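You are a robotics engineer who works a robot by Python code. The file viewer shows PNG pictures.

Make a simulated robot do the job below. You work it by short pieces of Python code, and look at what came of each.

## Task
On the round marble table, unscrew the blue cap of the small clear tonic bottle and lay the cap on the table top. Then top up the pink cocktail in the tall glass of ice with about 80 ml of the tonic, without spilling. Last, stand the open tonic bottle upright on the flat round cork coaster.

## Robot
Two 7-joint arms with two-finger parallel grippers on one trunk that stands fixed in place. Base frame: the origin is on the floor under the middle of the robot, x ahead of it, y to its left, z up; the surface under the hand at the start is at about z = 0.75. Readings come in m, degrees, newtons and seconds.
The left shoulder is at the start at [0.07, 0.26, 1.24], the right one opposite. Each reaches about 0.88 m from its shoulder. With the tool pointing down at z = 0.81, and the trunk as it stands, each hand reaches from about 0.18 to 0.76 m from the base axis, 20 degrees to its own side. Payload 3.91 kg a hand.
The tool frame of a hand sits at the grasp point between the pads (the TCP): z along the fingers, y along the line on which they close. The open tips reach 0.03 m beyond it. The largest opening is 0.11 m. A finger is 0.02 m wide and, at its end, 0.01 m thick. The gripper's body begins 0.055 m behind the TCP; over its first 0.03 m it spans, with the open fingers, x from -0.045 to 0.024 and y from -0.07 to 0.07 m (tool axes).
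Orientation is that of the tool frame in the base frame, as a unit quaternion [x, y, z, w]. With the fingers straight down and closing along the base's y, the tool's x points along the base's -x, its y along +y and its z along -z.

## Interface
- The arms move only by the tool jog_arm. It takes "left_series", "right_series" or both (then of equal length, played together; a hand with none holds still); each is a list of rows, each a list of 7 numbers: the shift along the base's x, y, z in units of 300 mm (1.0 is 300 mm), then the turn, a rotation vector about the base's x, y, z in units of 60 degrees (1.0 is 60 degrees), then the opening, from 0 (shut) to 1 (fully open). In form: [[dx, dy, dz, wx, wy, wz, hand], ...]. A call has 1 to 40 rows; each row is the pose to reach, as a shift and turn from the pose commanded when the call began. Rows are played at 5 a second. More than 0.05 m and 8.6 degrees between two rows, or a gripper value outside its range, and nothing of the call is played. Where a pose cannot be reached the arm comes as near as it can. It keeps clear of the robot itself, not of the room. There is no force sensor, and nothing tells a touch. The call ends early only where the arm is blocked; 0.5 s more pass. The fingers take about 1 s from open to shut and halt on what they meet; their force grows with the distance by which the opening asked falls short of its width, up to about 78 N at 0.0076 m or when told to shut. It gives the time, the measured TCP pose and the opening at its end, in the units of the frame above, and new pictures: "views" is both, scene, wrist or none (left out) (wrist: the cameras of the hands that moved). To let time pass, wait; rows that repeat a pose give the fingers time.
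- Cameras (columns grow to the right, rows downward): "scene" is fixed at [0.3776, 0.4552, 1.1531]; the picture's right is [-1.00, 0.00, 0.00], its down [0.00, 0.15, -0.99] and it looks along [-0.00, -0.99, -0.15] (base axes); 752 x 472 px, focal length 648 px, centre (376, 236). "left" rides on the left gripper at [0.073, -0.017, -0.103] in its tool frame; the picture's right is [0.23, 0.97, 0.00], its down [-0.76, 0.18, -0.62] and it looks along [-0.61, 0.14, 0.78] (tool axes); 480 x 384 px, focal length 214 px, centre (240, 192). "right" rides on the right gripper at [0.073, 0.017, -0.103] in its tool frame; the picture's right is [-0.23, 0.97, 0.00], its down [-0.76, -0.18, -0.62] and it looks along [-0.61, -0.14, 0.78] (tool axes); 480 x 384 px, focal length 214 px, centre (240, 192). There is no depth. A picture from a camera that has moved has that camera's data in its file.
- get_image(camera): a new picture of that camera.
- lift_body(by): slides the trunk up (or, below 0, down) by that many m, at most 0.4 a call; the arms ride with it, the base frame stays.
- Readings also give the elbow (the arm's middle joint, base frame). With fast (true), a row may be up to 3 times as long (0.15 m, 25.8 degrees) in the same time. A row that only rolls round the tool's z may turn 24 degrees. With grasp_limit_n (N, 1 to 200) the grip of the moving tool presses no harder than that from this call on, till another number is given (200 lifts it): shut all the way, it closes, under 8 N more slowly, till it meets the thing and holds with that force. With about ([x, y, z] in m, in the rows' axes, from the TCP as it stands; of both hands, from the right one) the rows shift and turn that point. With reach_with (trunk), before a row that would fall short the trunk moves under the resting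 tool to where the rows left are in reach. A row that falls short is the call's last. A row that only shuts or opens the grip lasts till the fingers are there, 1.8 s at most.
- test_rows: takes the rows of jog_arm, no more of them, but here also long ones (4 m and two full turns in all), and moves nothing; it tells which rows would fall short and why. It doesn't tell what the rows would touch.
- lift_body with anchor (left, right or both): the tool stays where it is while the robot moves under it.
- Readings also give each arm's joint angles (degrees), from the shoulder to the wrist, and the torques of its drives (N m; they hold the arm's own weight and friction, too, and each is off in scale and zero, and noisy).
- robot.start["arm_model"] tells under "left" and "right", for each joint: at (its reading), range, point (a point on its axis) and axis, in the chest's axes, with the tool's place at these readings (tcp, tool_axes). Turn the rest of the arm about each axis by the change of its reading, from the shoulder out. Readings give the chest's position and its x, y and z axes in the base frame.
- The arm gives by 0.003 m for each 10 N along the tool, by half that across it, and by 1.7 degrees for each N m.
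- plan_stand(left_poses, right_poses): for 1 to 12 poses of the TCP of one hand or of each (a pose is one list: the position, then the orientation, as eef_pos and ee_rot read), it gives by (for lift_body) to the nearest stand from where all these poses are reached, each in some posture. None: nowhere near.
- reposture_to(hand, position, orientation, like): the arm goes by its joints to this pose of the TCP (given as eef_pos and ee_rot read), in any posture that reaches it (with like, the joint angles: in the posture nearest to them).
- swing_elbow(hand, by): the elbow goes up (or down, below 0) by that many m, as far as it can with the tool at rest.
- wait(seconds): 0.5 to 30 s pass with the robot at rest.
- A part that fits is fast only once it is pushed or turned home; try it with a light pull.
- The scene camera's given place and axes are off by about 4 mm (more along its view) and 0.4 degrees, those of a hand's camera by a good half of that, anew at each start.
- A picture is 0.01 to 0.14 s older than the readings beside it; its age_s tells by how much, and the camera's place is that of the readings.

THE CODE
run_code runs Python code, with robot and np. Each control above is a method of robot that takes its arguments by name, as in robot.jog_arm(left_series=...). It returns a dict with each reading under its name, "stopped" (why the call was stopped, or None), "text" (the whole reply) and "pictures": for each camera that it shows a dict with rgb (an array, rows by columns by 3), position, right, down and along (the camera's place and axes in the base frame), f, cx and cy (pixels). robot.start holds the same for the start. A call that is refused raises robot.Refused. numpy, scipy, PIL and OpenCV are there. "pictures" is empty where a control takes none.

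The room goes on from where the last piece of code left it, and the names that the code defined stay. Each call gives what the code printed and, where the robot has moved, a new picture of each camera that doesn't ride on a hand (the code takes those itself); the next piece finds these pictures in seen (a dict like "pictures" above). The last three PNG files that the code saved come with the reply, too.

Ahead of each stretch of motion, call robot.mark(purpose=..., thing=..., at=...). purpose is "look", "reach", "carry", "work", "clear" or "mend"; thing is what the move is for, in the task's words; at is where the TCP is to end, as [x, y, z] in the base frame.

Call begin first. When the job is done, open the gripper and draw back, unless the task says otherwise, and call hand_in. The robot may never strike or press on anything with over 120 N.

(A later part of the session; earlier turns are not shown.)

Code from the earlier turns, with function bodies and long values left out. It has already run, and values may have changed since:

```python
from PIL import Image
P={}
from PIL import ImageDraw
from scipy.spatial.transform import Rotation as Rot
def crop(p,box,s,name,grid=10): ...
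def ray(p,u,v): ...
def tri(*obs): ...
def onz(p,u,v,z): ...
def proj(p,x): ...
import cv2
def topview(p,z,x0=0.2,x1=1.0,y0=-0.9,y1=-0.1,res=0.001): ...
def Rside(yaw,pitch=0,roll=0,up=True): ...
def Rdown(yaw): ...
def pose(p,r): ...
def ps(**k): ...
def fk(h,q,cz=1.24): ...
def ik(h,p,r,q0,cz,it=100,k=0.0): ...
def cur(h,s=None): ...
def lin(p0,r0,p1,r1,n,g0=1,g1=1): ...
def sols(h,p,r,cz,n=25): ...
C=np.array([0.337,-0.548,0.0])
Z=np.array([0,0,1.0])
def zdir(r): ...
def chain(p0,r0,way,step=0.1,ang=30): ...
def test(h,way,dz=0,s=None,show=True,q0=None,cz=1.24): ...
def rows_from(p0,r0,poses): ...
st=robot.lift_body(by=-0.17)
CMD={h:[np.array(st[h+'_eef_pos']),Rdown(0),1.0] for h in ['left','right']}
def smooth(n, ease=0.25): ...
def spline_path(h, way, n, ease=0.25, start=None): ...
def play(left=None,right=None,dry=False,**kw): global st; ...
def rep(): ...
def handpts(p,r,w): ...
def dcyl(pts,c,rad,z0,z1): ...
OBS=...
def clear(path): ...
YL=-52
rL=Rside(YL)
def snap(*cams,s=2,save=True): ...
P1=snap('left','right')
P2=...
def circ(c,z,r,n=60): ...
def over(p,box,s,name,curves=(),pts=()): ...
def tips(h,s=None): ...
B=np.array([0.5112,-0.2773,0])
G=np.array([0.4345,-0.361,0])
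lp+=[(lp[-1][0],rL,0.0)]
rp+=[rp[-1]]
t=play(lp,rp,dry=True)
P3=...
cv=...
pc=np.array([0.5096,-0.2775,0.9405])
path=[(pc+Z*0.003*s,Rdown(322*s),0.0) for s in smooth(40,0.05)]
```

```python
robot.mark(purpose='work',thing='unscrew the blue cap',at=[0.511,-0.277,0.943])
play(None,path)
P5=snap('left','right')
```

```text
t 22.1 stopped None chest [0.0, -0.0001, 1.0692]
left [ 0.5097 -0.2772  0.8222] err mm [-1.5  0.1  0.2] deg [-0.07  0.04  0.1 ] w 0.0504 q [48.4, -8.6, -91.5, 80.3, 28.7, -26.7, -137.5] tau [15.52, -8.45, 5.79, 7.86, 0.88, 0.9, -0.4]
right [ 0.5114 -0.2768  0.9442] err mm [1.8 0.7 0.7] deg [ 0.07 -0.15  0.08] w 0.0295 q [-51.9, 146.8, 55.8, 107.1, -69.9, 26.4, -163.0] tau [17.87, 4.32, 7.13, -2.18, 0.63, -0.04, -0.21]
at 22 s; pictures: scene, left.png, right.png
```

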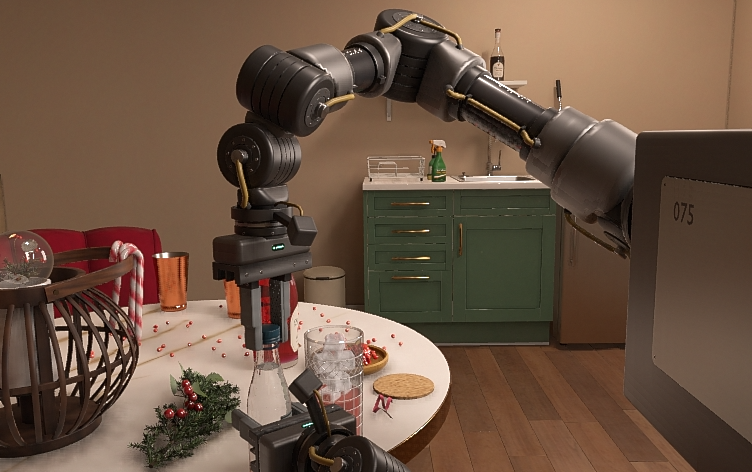

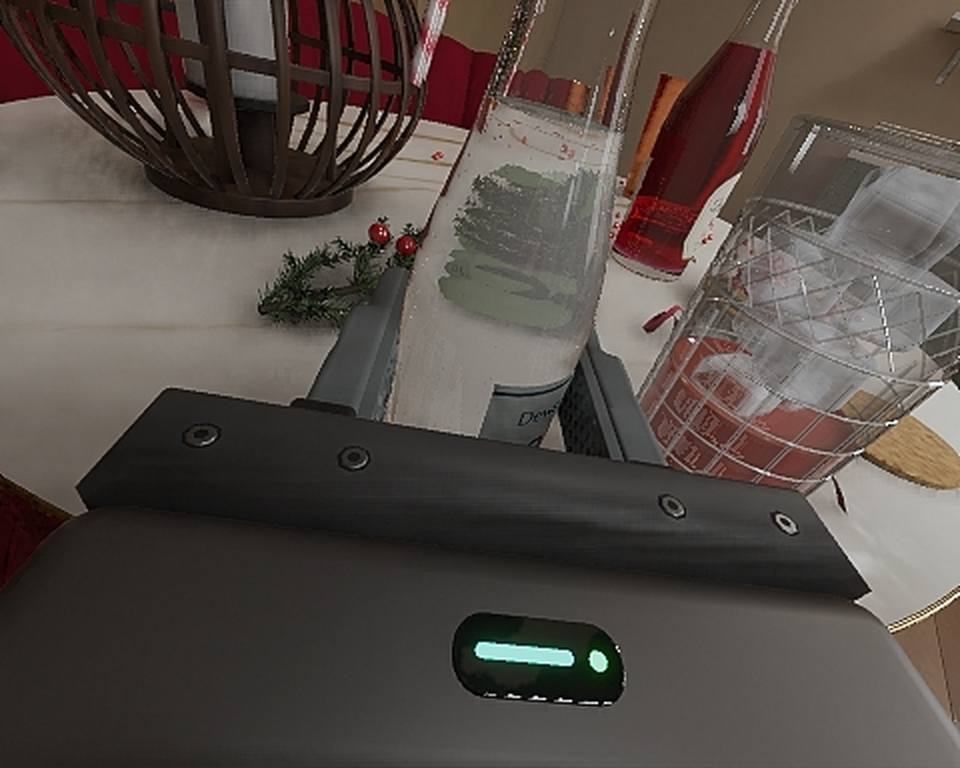

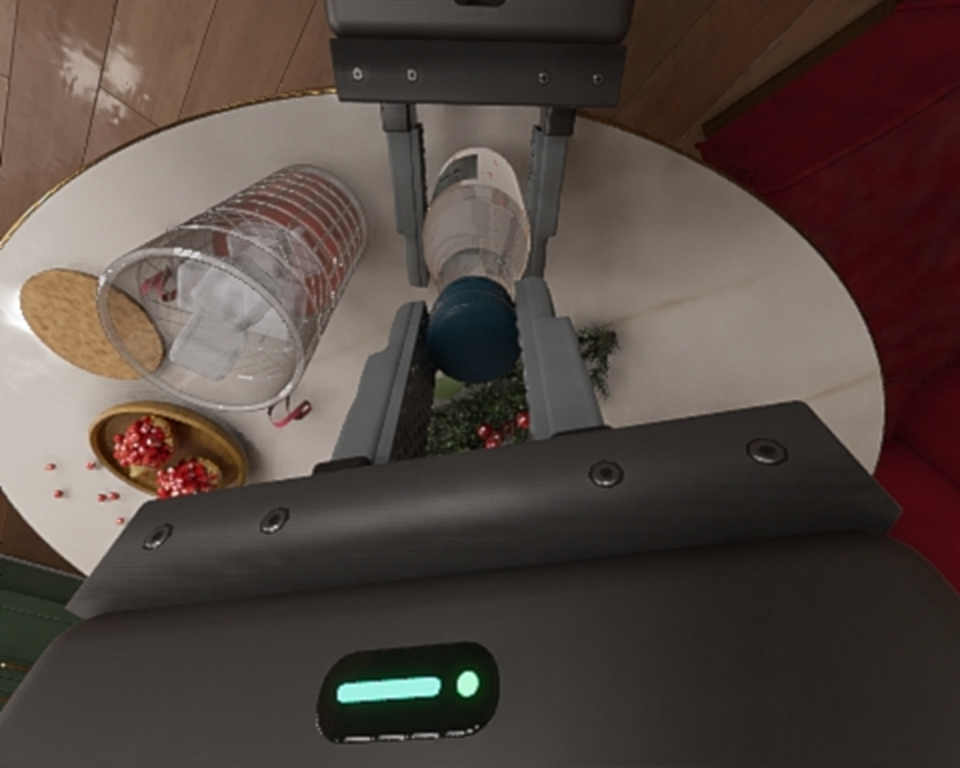

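```python
p=CMD['right'][0]; r=CMD['right'][1]
robot.mark(purpose='work',thing='lift the blue cap off',at=[0.511,-0.277,0.950])
play(None,[(p+Z*0.0035,r,0),(p+Z*0.007,r,0)])
P6=snap('left','right',save=False); P6['scene']=robot.get_image(camera='scene')['pictures']['scene']
a=Image.new('RGB',(1400,700))
a.paste(crop(seen['scene'],(230,300,310,400),7,'x.png'),(0,0)); a.paste(crop(P6['scene'],(230,300,310,400),7,'x.png'),(600,0)); a.save('a.png')
```

```text
t 23.6 stopped None chest [0.0001, -0.0002, 1.0692]
left [ 0.5098 -0.2775  0.8221] err mm [-1.4 -0.2  0.1] deg [0.14 0.11 0.25] w 0.0504 q [48.5, -8.6, -91.5, 80.4, 28.5, -27.0, -137.5] tau [16.29, -7.49, 5.76, 8.09, 1.07, 0.85, -0.28]
right [ 0.5104 -0.2781  0.9502] err mm [ 0.8 -0.6 -0.3] deg [0.15 0.07 0.08] w 0.0295 q [-51.1, 147.0, 55.7, 106.7, -70.2, 27.3, -163.3] tau [18.02, 2.85, 7.02, -2.42, 0.37, -0.11, -0.19]
at 24 s; pictures: scene, x.png, a.png
```

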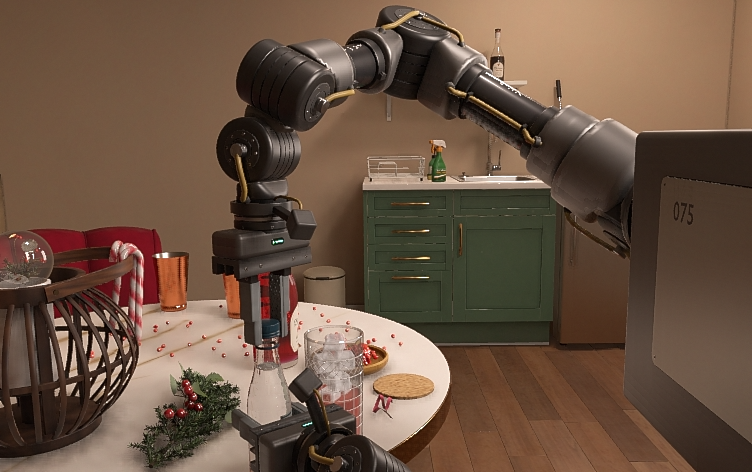

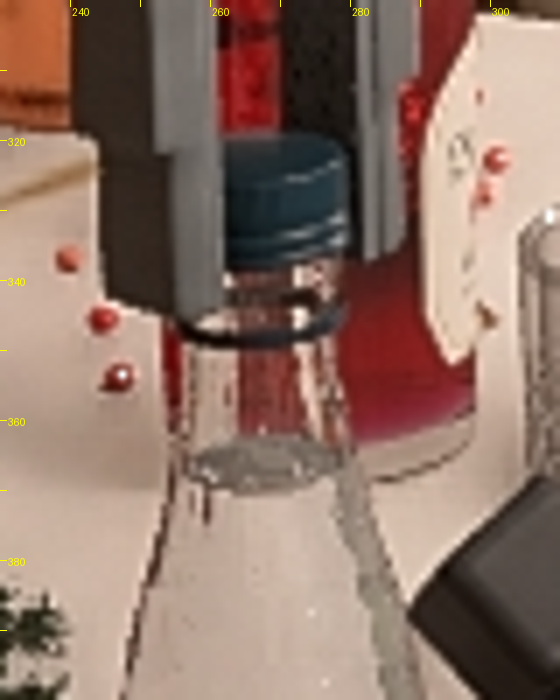

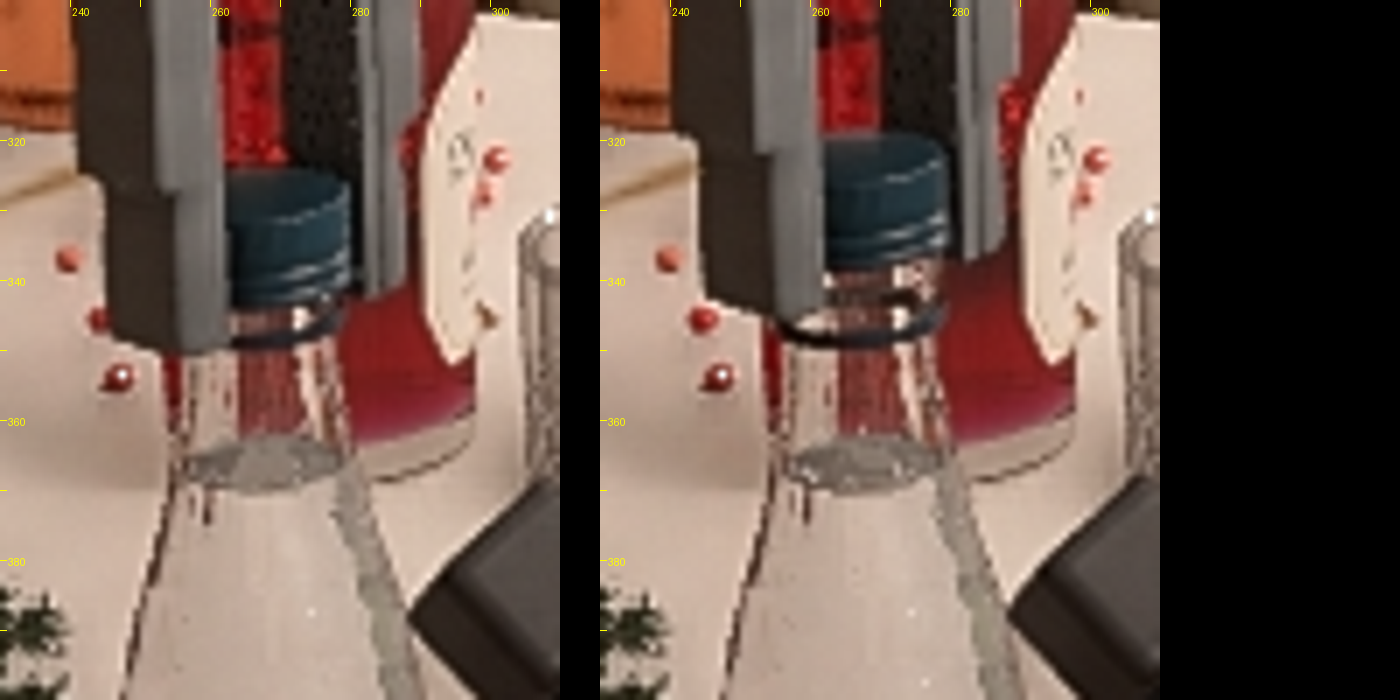

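```python
from scipy.optimize import least_squares
from scipy import ndimage as ndi
def edge_pts(p,c,z,r,rng_=0.012,n=120,sign=-1,chan=None,thr=25,sel=None):
    g=p['rgb'].astype(float); g=g.mean(2) if chan is None else chan(g)
    out=[]
    for a in np.linspace(0,2*np.pi,n,endpoint=False):
        d=np.array([np.cos(a),np.sin(a),0]); X=np.array([c[0],c[1],z])+r*d
        if (X-p['position'])@p['along']<0.05: continue
        u0=proj(p,X); t=proj(p,X+1e-3*np.array([-d[1],d[0],0]))-u0; nn=np.array([t[1],-t[0]]);nn/=np.linalg.norm(nn)
        if nn@(proj(p,X+1e-3*d)-u0)<0: nn=-nn
        s=np.arange(-7,7.01,0.25); uv=u0+s[:,None]*nn
        H,W=g.shape
        if uv.min()<2 or uv[:,0].max()>W-2 or uv[:,1].max()>H-2: continue
        if sel and not sel(u0): continue
        v=ndi.map_coordinates(g,[uv[:,1]-0.5,uv[:,0]-0.5],order=1); dv=sign*ndi.gaussian_filter1d(v,3,order=1)*4
        i=dv.argmax()
        if dv[i]>thr and 2<i<len(s)-3: out.append(uv[i])
    return np.array(out)
blue=lambda g:g[...,2]
# table edge (marble is bright in blue), coaster (dark in blue)
views=[('right',P['right']),('right',P1['right']),('right',P2['right']),('right',P3['right']),('right',P5['right']),('left',P['left']),('left',P1['left']),('left',P2['left']),('scene',P['scene'])]
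TC=np.array([0.755,-0.655]);TR=0.5
E=[]
for nm,p in views:
    sel=(lambda u:u[1]<(200 if nm!='scene' else 472))
    te=edge_pts(p,TC,0.75,TR,n=300,sign=-1,chan=blue,thr=18,sel=sel)
    ce=edge_pts(p,C,0.755,0.05,n=40,sign=1,chan=blue,thr=10)
    E.append((te,ce)); print(nm,len(te),len(ce))
def adj(p,x):
    Rm=np.stack([p['right'],p['down'],p['along']],1); R2=Rm@Rot.from_rotvec(x[3:]).as_matrix()
    q=dict(p); q['position']=p['position']+Rm@x[:3]; q['right'],q['down'],q['along']=R2.T; return q
def circ_res(p,uv,c,z,r):
    if len(uv)==0: return np.zeros(0)
    D=p['along']+np.outer((uv[:,0]-p['cx'])/p['f'],p['right'])+np.outer((uv[:,1]-p['cy'])/p['f'],p['down'])
    X=p['position']+D*((z-p['position'][2])/D[:,2])[:,None]
    d=X-np.array([c[0],c[1],z]); d/=np.linalg.norm(d,axis=1)[:,None]
    X0=np.array([c[0],c[1],z])+r*d; u0=projs(p,X0); t=projs(p,X0+1e-4*np.c_[-d[:,1],d[:,0],0*d[:,0]])-u0
    t/=np.linalg.norm(t,axis=1)[:,None]; e=uv-u0
    return e[:,0]*t[:,1]-e[:,1]*t[:,0]
def projs(p,X):
    d=X-p['position']; z=d@p['along']; return np.c_[p['cx']+p['f']*(d@p['right'])/z,p['cy']+p['f']*(d@p['down'])/z]
IDX={'left':0,'right':6,'scene':12}
SIG=np.r_[[0.0023]*3,[0.004]*3,[0.0023]*3,[0.004]*3,0.004,0.004,0.006,[0.007]*3]
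pl2,rl2=np.array([0.4585,-0.209,0.8223]),Rot.from_rotvec(np.radians([0.22,0.07,0.17]))*rL
pr2,rr2=np.array([0.5134,-0.279,0.9899]),Rot.from_rotvec(np.radians([0.11,0,-0.23]))*Rdown(0)
def res(x):
    out=[x[:18]/SIG]; A=lambda nm,p:adj(p,x[IDX[nm]:IDX[nm]+6])
    for (nm,p),(te,ce) in zip(views,E):
        q=A(nm,p); out+=[circ_res(q,te,x[18:20],x[20],x[21])/1.5,circ_res(q,ce,x[22:24],x[24],x[25])/1.5]
    cap=x[26:29]; e=x[29]; fw=x[30]; fz=x[31]
    for nm,p,uv in [('scene',P['scene'],(265.3,330.9)),('left',P['left'],(80,43.4)),('right',P['right'],(380.8,125)),('right',P2['right'],(239.2,136.8))]:
        out.append((proj(A(nm,p),cap)-uv)/0.7)
    tl=lambda sx,sy:pl2+rl2.apply([sx*fw,sy*(0.042+e),fz]); tr=lambda sx,sy:pr2+rr2.apply([sx*fw,sy*(0.03035+e),fz])
    for nm,X,uv in [('left',tl(1,-1),(181.6,130)),('left',tl(-1,-1),(181,155)),('left',tl(1,1),(304.4,157.2)),('right',tr(1,-1),(190.6,154.8)),('right',tr(1,1),(281,135.6)),('scene',tl(1,1),(325.4,416.4)),('scene',tl(-1,1),(325.6,433)),('scene',tr(1,-1),(275.6,299.6)),('right',tl(1,1),(240.4,24.8))]:
        out.append((proj(A(nm,P2[nm]),X)-uv)/1.0)
    out.append([e/0.001,(fw-0.0102)/0.0005,(fz-0.03)/0.001])
    return np.concatenate(out)
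x0=np.r_[np.zeros(18),TC,0.75,TR,C[:2],0.755,0.05,B[:2],0.93,0,0.01,0.03]
so=least_squares(res,x0,loss='soft_l1',f_scale=1.0,x_scale=0.002); XB=so.x
print(XB[:18].reshape(3,6)*1000); print('table',XB[18:22],'coaster',XB[22:26],'cap',XB[26:29],XB[29:]); print(np.percentile(np.abs(so.fun),[50,80,95]), so.fun[-29:].round(1))
cal=lambda nm,p:adj(p,XB[IDX[nm]:IDX[nm]+6])
```

```text
right 131 40
right 104 39
right 32 8
right 28 0
right 73 36
left 43 0
left 28 0
left 139 40
scene 122 40
[[-3.5055  2.293  -0.9163  1.1797  0.0258  3.4474]
 [ 0.2821  2.9437  0.5356  5.1943 -0.3957 -3.9609]
 [-5.2701  0.9823  5.0922  0.2733  0.5791  8.2318]]
table [ 0.7486 -0.6502  0.7509  0.4933] coaster [ 0.3398 -0.5496  0.7536  0.0508] cap [ 0.5117 -0.2788  0.9297] [0.0012 0.0098 0.0303]
[0.246  0.5045 1.7473] [ 0.3  0.5  0.1 -0.5  0.4 -0.1 -0.1  1.  -0.5  0.6 -1.5  1.5 -0.3 -0.3
  1.4 -0.6  1.8 -0.6 -0.6  1.  -0.4  0.4  0.3 -0.1  1.9  0.7  1.2 -0.8
  0.3]
at 24 s; pictures: none, as the robot has not moved
```

```python
K=np.array([0.535,-0.46,0]); C=np.array([0.3395,-0.5495,0])
p=CMD['right'][0]
way=[(np.array([p[0],p[1]-0.001,0.972]),Rdown(316),0),(np.array([0.524,-0.36,0.978]),Rdown(265),0),(np.array([0.534,-0.445,0.91]),Rdown(200),0),(K+Z*0.83,Rdown(160),0),(K+Z*0.7832,Rdown(150),0)]
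rp=spline_path('right',way,34,0.2)
OBS['bottle']=(B,0.026,0.75,0.89); OBS['neck']=(B,0.0135,0.75,0.929); OBS['sprig']=([0.64,-0.45],0.055,0.75,0.79)
def steps(h,path):
    a=[CMD[h]]+list(path)
    return round(max(np.linalg.norm(a[i+1][0]-a[i][0]) for i in range(len(path))),4),round(max(np.degrees((a[i+1][1]*a[i][1].inv()).magnitude()) for i in range(len(path))),2)
rp=[(p_,r_,0.27) for p_,r_,g in rp]; print(clear(rp[4:]),steps('right',rp)); rp=[(p_,r_,0.0) for p_,r_,g in rp]
for q in rp[:8]: print(q[0])
t=play(None,rp,dry=True);print(t)
if t.startswith('every') and steps('right',rp)[1]<8.6:
    robot.mark(purpose='carry',thing='blue cap',at=[float(v) for v in rp[-1][0]])
    play(None,rp)
    P7=snap('left','right')
```

```text
{'bottle': np.float64(0.054), 'glass': np.float64(0.033), 'red': np.float64(0.087), 'table': np.float64(0.003), 'lantern': np.float64(0.067), 'neck': np.float64(0.015), 'sprig': np.float64(0.027)} (np.float64(0.0168), np.float64(5.92))
[ 0.5096 -0.2775  0.9534]
[ 0.5096 -0.2778  0.9626]
[ 0.5096 -0.2785  0.972 ]
[ 0.5098 -0.2805  0.9732]
[ 0.5106 -0.2852  0.9744]
[ 0.512  -0.2928  0.9755]
[ 0.5138 -0.3028  0.9764]
[ 0.516  -0.3141  0.9771]
every row is in reach
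t 30.9 stopped None chest [-0.0004, 0.0003, 1.0712]
left [ 0.51   -0.2776  0.8221] err mm [-1.2 -0.3  0.1] deg [0.22 0.07 0.17] w 0.0504 q [48.4, -8.7, -91.6, 80.1, 28.6, -26.6, -137.5] tau [15.95, -7.75, 5.64, 7.68, 0.89, 0.75, -0.22]
right [ 0.5356 -0.4594  0.783 ] err mm [ 0.6  0.6 -0.2] deg [-0.03 -0.11  0.09] w 0.0295 q [-65.8, 133.7, 38.1, 90.1, -55.9, 16.3, -18.9] tau [19.25, 4.48, 6.32, -1.44, 0.1, -0.16, -0.25]
at 31 s; pictures: scene, left.png, right.png
```

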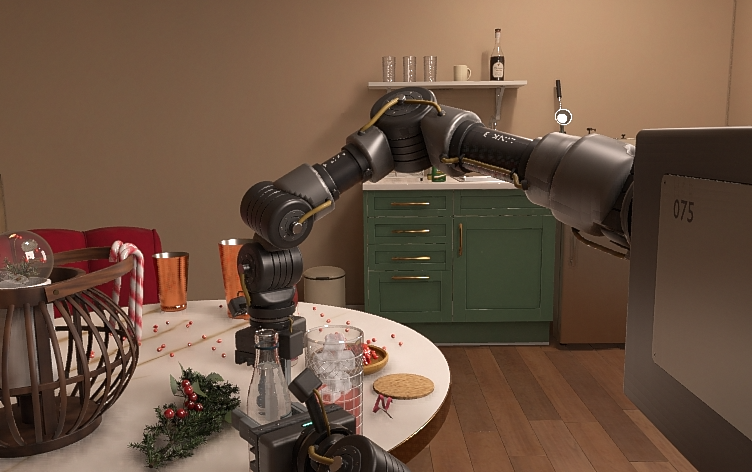

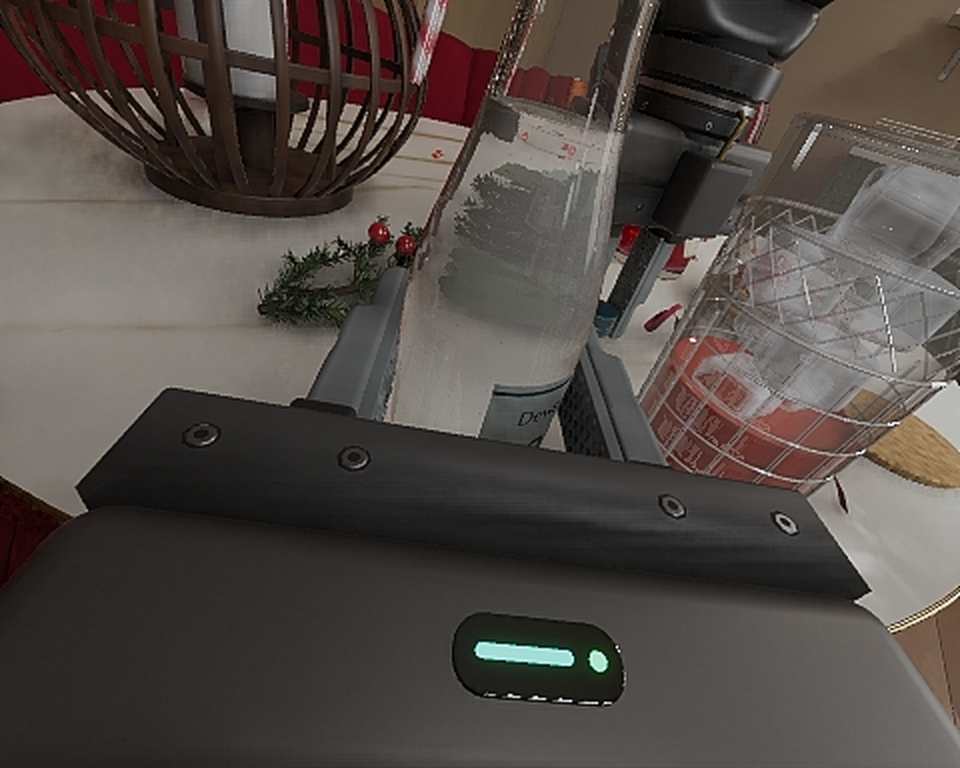

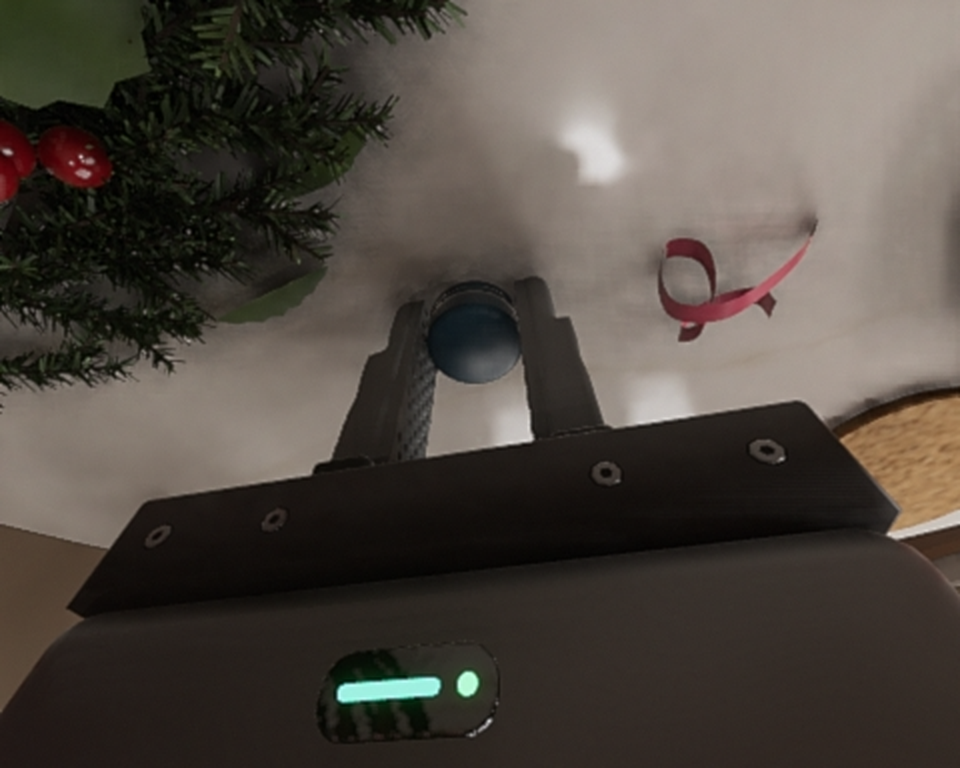

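```python
P7['scene']=seen['scene']; st7=st
crop(P7['scene'],(236,318,300,422),11,'a.png',5)
crop(P2['left'],(190,0,300,205),6,'b.png',5)
crop(P7['left'],(180,0,340,230),5,'c.png',10)
```

```text
at 31 s; pictures: a.png, b.png, c.png
```

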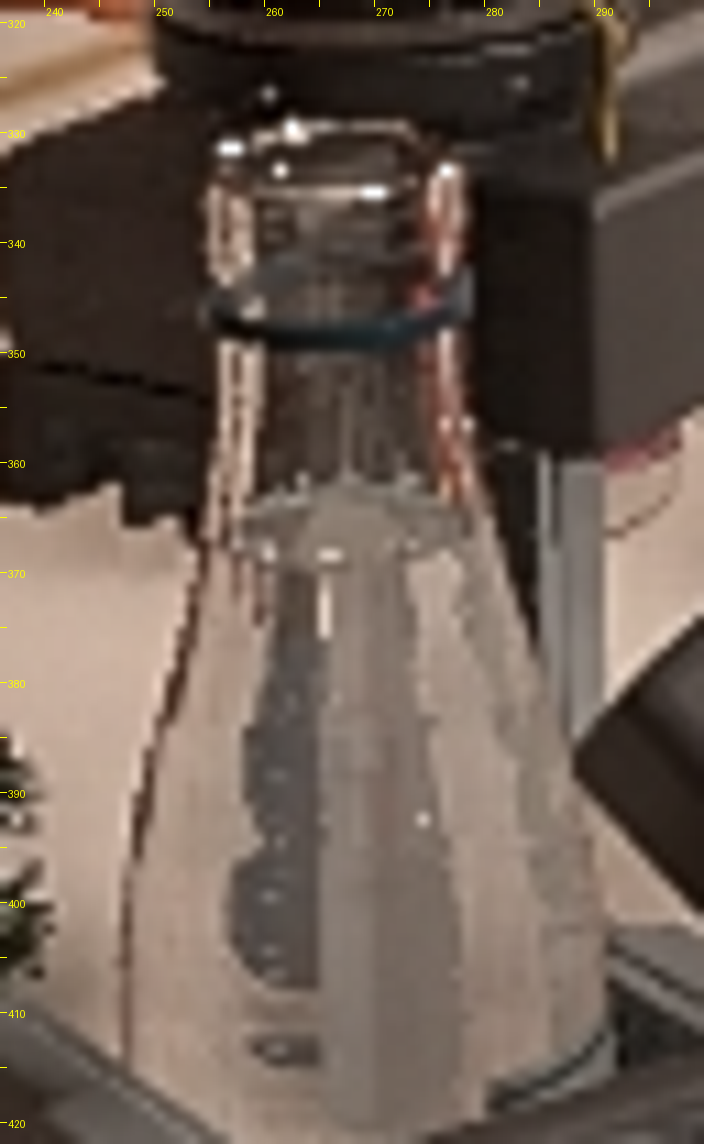

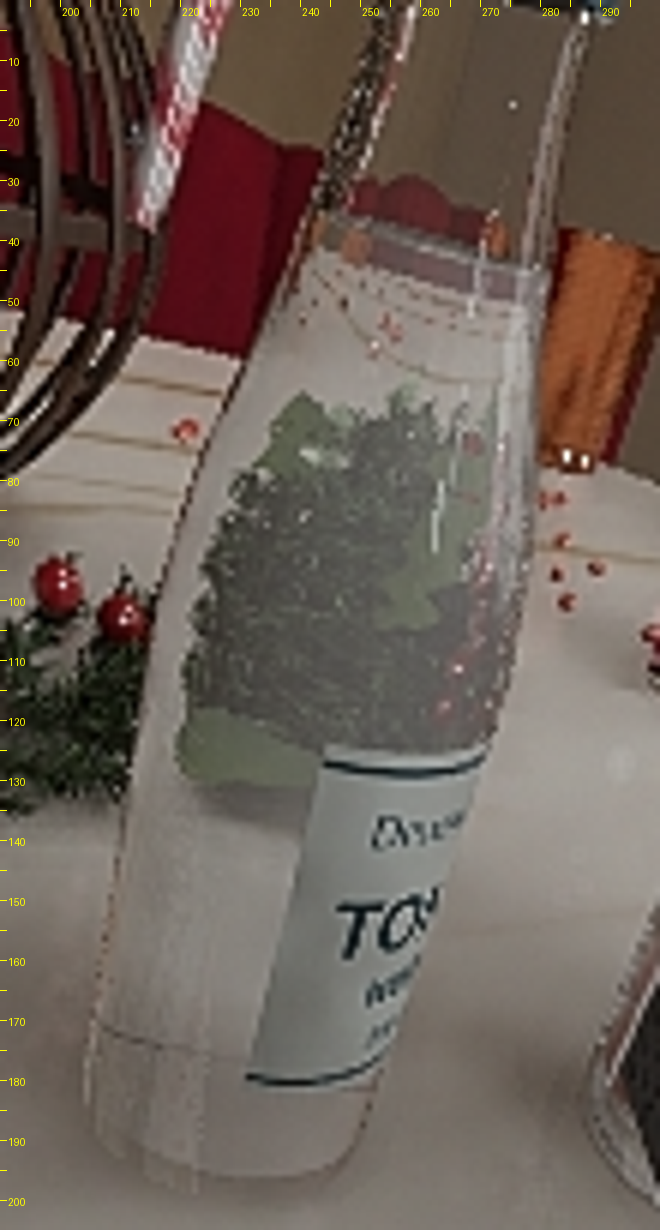

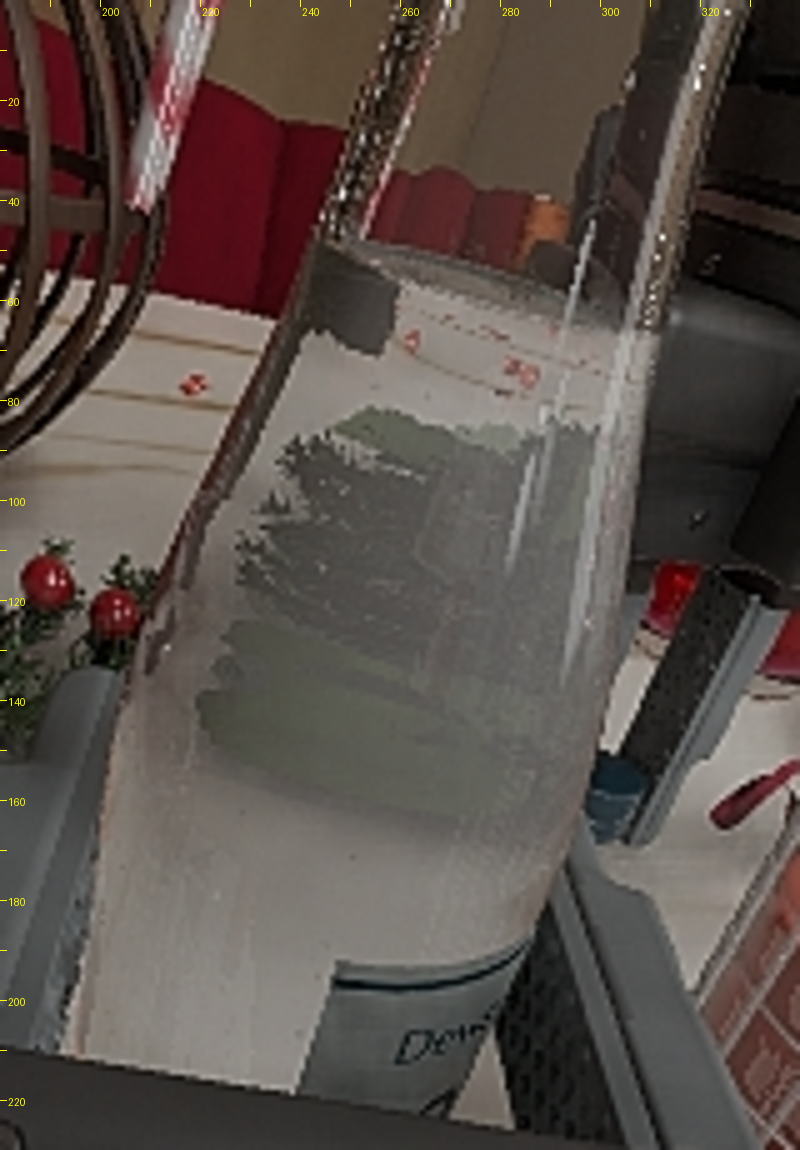

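```python
def rect(p,c,z0,z1,half=0.035,s=6,axis=Z):
    # picture resampled on the plane through the axis that faces the camera; s px per mm
    c=np.array([c[0],c[1],0.0]) if axis is Z else np.array(c)
    d=c-p['position']; d=d-axis*(d@axis); D=np.linalg.norm(d); d/=D; e=np.cross(d,axis)
    rs=np.arange(-half,half,0.001/s); zs=np.arange(z1,z0,-0.001/s)
    Rr,Zz=np.meshgrid(rs,zs)
    # tangent point of a circle of radius |r|
    X=c+axis*Zz[...,None]+e*(Rr*np.sqrt(1-(Rr/D)**2))[...,None]-d*(Rr**2/D)[...,None]
    uv=projs(p,X.reshape(-1,3)).reshape(*Rr.shape,2)-0.5
    im=Image.fromarray(cv2.remap(p['rgb'],uv[...,0].astype(np.float32),uv[...,1].astype(np.float32),cv2.INTER_CUBIC))
    dr=ImageDraw.Draw(im)
    for z in np.arange(np.ceil(z0*100)/100,z1,0.01):
        y=(z1-z)*1000*s; dr.line([(0,y),(12,y)],fill=(255,255,0)); dr.text((14,y-5),'%d'%round(z*1000),fill=(255,255,0))
        for r in np.arange(-0.03,0.031,0.01): x=(r+half)*1000*s; dr.point([(x,y),(x+1,y),(x,y+1),(x+1,y+1)],fill=(0,255,0))
    return im
def side(*ims):
    a=Image.new('RGB',(sum(i.width+6 for i in ims),max(i.height for i in ims)));x=0
    for i in ims: a.paste(i,(x,0)); x+=i.width+6
    return a
Bc=XB[26:28]
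side(rect(cal('scene',P['scene']),Bc,0.745,0.94),rect(cal('left',P2['left']),Bc,0.745,0.94),rect(cal('left',P7['left']),Bc+[-0.001,0],0.745,0.94),rect(cal('scene',P7['scene']),Bc+[-0.001,0],0.745,0.94)).save('a.png')
side(rect(cal('scene',P['scene']),G,0.735,0.925,0.05),rect(cal('left',P2['left']),G,0.735,0.925,0.05)).save('b.png')
```

```text
at 31 s; pictures: a.png, b.png
```

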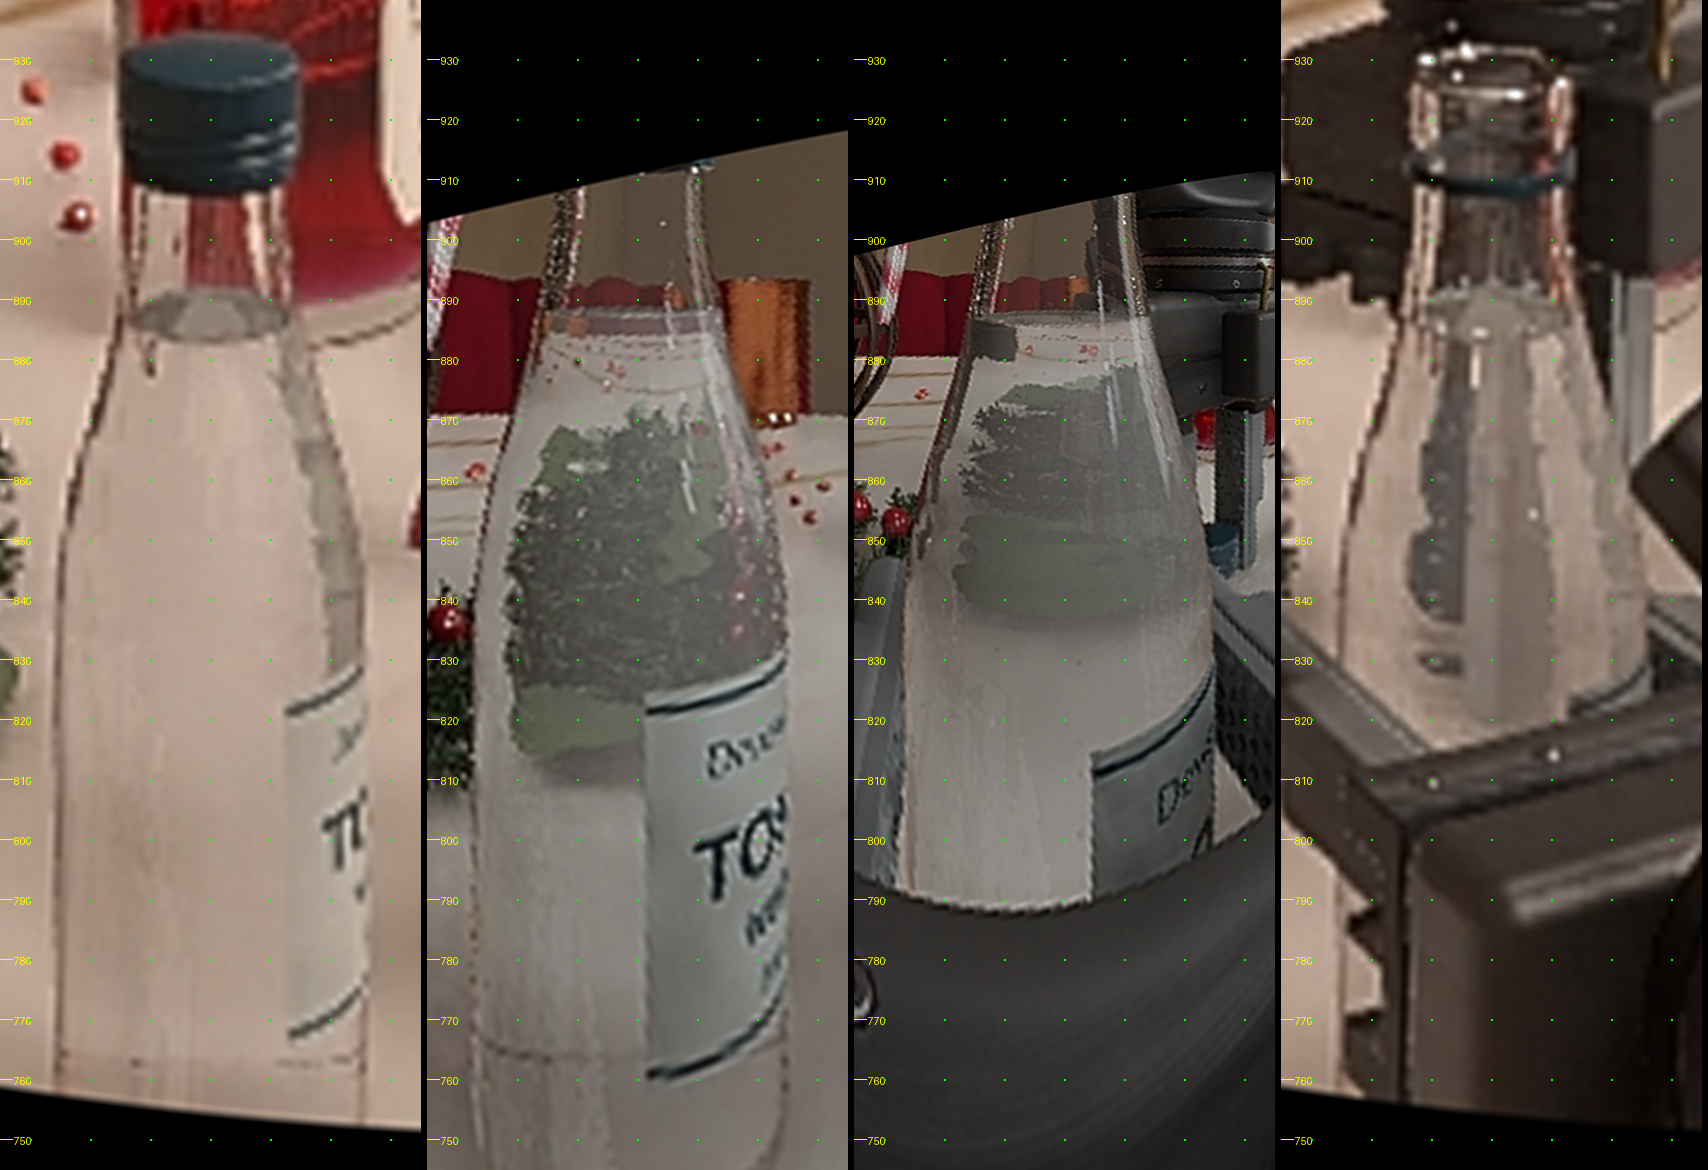

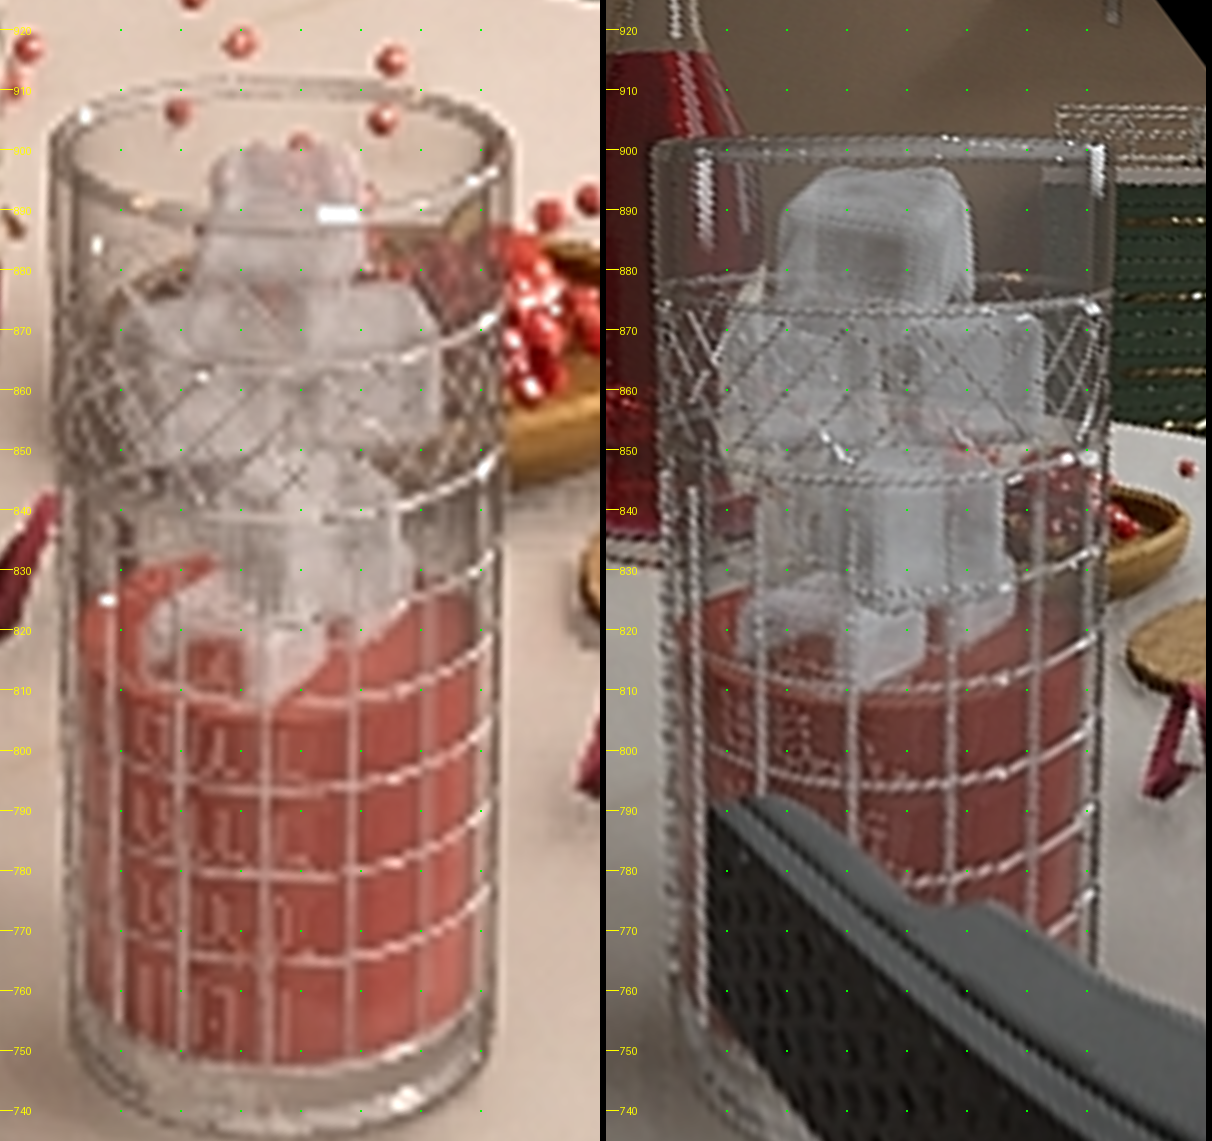

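```python
# glass rim: outer edge points picked from the pictures
obs=[('right',P2['right'],[(52.2,20),(56,42),(70,70),(90,93),(110,105),(128,108.3),(146,102),(158,87),(162,68),(157,42),(146,20)]),
     ('scene',P['scene'],[(304,334.5),(363.8,334),(334,324.8),(312,328.5),(354,327.3)]),
     ('right',P['right'],[(311.5,95),(328,112.3),(353,87),(338,68.6),(346,103)])]
def rg_(x): return np.concatenate([circ_res(cal(nm,p),np.array(uv,float),x[:2],x[2],x[3]) for nm,p,uv in obs]+[[(x[2]-0.9005)/0.001]])
so=least_squares(rg_,[0.436,-0.36,0.9,0.039],x_scale=0.001); print('glass',so.x,so.fun.round(1)); GF=so.x
zo=np.array([751,753,757,838,845,850,860,870,880,887,895,900,910,928.]); ro=np.array([21,24,25.8,25.8,25.4,24.8,22.8,19.8,16.7,15,13.4,12.8,12.2,12.4])
def inner(t=2.3,zb=756):
    z=np.arange(zb,928,0.25)+0.125; r=np.maximum(np.interp(z,zo,ro)-t,0); r=np.where(z>905,np.minimum(r,9.7),r); return z,r
def vol_plane(th,h,t=2.3):
    # liquid under the plane: z*cos(th) - x*sin(th) <= h  (x toward the pouring side), mm -> ml
    z,r=inner(t); th=np.radians(th)
    if abs(th)<1e-6: return (np.pi*r**2*(z<=h)).sum()*0.25/1000
    x0=np.clip((z*np.cos(th)-h)/np.sin(th)/r,-1,1)
    return (r**2*(np.arccos(x0)-x0*np.sqrt(1-x0**2))).sum()*0.25/1000
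def hlip(th,head=0,rl=9.7): return 928*np.cos(np.radians(th))-rl*np.sin(np.radians(th))+head
for t in (1.8,2.3,2.8):
    V0=vol_plane(0,887.3,t); print('t',t,'V0 %.1f'%V0,'level for 80:',[z for z in np.arange(887,800,-0.5) if V0-vol_plane(0,z,t)>=80][0])
    for head in (0,2):
        print('   head',head,{th:round(V0-vol_plane(th,hlip(th,head),t)) for th in (60,65,70,73,76,78,80,82,83,84,85,86,87,88,90)})
```

```text
glass [ 0.4374 -0.3622  0.9003  0.0385] [-1.2  0.6  1.7  0.4 -0.6 -0.9  0.1  0.5  0.2  0.1 -0.7 -0.5  0.1 -0.5
 -0.3  0.3 -0.3 -0.3  1.   0.6  0.2 -0.2]
t 1.8 V0 209.5 level for 80: 827.5
   head 0 {60: -9, 65: -7, 70: -1, 73: 7, 76: 19, 78: 32, 80: 49, 82: 70, 83: 81, 84: 92, 85: 104, 86: 115, 87: 127, 88: 138, 90: 159}
   head 2 {60: -10, 65: -9, 70: -5, 73: 1, 76: 12, 78: 22, 80: 38, 82: 57, 83: 68, 84: 79, 85: 91, 86: 102, 87: 114, 88: 125, 90: 148}
t 2.3 V0 200.4 level for 80: 825.0
   head 0 {60: -9, 65: -7, 70: -1, 73: 6, 76: 18, 78: 29, 80: 46, 82: 66, 83: 77, 84: 88, 85: 99, 86: 111, 87: 122, 88: 133, 90: 154}
   head 2 {60: -10, 65: -9, 70: -5, 73: 1, 76: 11, 78: 20, 80: 35, 82: 54, 83: 65, 84: 76, 85: 87, 86: 98, 87: 109, 88: 121, 90: 142}
t 2.8 V0 191.5 level for 80: 823.0
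   head 0 {60: -8, 65: -6, 70: -1, 73: 5, 76: 16, 78: 27, 80: 43, 82: 63, 83: 73, 84: 84, 85: 95, 86: 106, 87: 117, 88: 128, 90: 148}
   head 2 {60: -9, 65: -8, 70: -5, 73: 0, 76: 9, 78: 19, 80: 32, 82: 51, 83: 61, 84: 72, 85: 83, 86: 94, 87: 105, 88: 116, 90: 137}
at 31 s; pictures: none, as the robot has not moved
```

```python
G=np.array([GF[0],GF[1],0]); OBS['glass']=(G,0.039,0.75,0.901)
mask=np.zeros((384,480),np.uint8)
for poly in [[(0,384),(0,305),(72,249),(403,199),(452,255),(480,290),(480,384)],[(195,152),(205,175),(192,235),(125,243),(160,180),(182,153)],[(275,133),(293,133),(312,152),(338,210),(292,218)]]:
    cv2.fillPoly(mask,[np.array(poly,np.int32)],1)
def camof(h,p,r):
    s=1 if h=='right' else -1; q=P[h]; p0,r0=cur(h,robot.start); T=r*r0.inv()
    return dict(q,position=p+T.apply(q['position']-p0),right=T.apply(q['right']),down=T.apply(q['down']),along=T.apply(q['along']))
pd=np.array([np.cos(np.radians(YL-90)),np.sin(np.radians(YL-90)),0])
tg=np.vstack([circ(G,0.9,0.04,16),circ(G,0.83,0.036,12),[G-pd*s+Z*0.925 for s in (0.01,0.03,0.05)]])
best=[]
for x in np.arange(0.47,0.58,0.02):
 for y in np.arange(-0.50,-0.37,0.02):
  for z in (0.98,1.0,1.02,1.04):
   for yaw in range(40,250,10):
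    p=np.array([x,y,z]); c=camof('right',p,Rdown(yaw)); uv=projs(c,tg)
    if uv.min()<8 or uv[:,0].max()>472 or uv[:,1].max()>376: continue
    if mask[uv[:,1].astype(int),uv[:,0].astype(int)].any(): continue
    d=c['position']-(G+Z*0.83); el=np.degrees(np.arctan2(d[2],np.hypot(*d[:2])))
    L_=np.linalg.norm(p-(K+Z*0.9))+np.linalg.norm(p-(B+Z*1.0))
    best.append((el/300+L_+abs(yaw-150)/1500,round(el),round(L_,3),p.round(2),yaw))
best.sort(key=lambda t:t[0])
for b in best[:10]:print(b)
print(sorted(best,key=lambda t:t[1])[:4])
```

```text
(np.float64(0.43937250617214274), 58, np.float64(0.241), array([ 0.53, -0.4 ,  1.  ]), 160)
(np.float64(0.4468017241493125), 58, np.float64(0.233), array([ 0.53, -0.38,  1.  ]), 180)
(np.float64(0.4483368299712207), 59, np.float64(0.253), array([ 0.51, -0.42,  1.  ]), 150)
(np.float64(0.45130634195848346), 61, np.float64(0.233), array([ 0.51, -0.38,  1.  ]), 170)
(np.float64(0.4645267737388085), 59, np.float64(0.26), array([ 0.53, -0.4 ,  1.02]), 160)
(np.float64(0.4645621433686183), 56, np.float64(0.243), array([ 0.57, -0.4 ,  0.98]), 100)
(np.float64(0.4654576202682251), 58, np.float64(0.272), array([ 0.53, -0.42,  1.02]), 150)
(np.float64(0.46627593020005575), 58, np.float64(0.238), array([ 0.57, -0.38,  0.98]), 100)
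(np.float64(0.46727528681647434), 57, np.float64(0.265), array([ 0.55, -0.4 ,  1.02]), 170)
(np.float64(0.46747321442011336), 57, np.float64(0.257), array([ 0.55, -0.38,  1.02]), 180)
[(np.float64(0.523542253571283), 47, np.float64(0.327), array([ 0.57, -0.5 ,  0.98]), 210), (np.float64(0.5122598547264363), 49, np.float64(0.302), array([ 0.57, -0.48,  0.98]), 220), (np.float64(0.521032446137323), 49, np.float64(0.318), array([ 0.55, -0.5 ,  0.98]), 210), (np.float64(0.547105573134065), 49, np.float64(0.344), array([ 0.57, -0.5 ,  1.  ]), 210)]
at 31 s; pictures: none, as the robot has not moved
```

```python
W=np.array([0.532,-0.402,1.0]); YW=170
c=camof('right',W,Rdown(YW)); uv=projs(c,tg); print(uv.min(0),uv.max(0),mask[uv[:,1].astype(int),uv[:,0].astype(int)].any())
pk=K+Z*0.782
rel=[(pk,Rdown(150),0.0),(pk,Rdown(150),0.46)]
up=spline_path('right',[(K+Z*0.83,Rdown(151),0.48),(np.array([0.535,-0.445,0.94]),Rdown(160),0.5),(W,Rdown(YW),0.5)],12,0.3,start=rel[-1])
print(clear(up),steps('right',rel+up))
t=play(None,rel+up,dry=True);print(t)
if t.startswith('every'):
    robot.mark(purpose='clear',thing='blue cap',at=[float(v) for v in W])
    play(None,rel+up)
    P8=snap('left','right')
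```

```text
[198.6862 149.5116] [270.2743 222.9002] True
{'bottle': np.float64(0.075), 'glass': np.float64(0.048), 'red': np.float64(0.087), 'table': np.float64(0.007), 'lantern': np.float64(0.068), 'neck': np.float64(0.083), 'sprig': np.float64(0.023)} (np.float64(0.0254), np.float64(3.11))
every row is in reach
t 34.5 stopped None chest [0.0002, 0.0, 1.0697]
left [ 0.5102 -0.2778  0.8221] err mm [-1.  -0.5  0.1] deg [0.   0.   0.17] w 0.0504 q [48.5, -8.7, -91.5, 80.2, 28.5, -26.8, -137.5] tau [15.62, -7.31, 5.57, 9.6, 1.22, 1.02, -0.17]
right [ 0.5336 -0.4024  1.0004] err mm [ 1.6 -0.4  0.4] deg [ 0.02  0.23 -0.1 ] w 0.0543 q [-40.6, 143.9, 37.3, 91.7, -70.7, 37.4, -36.3] tau [17.81, 6.83, 6.13, -3.72, -0.02, -0.09, -0.17]
at 35 s; pictures: scene, left.png, right.png
```

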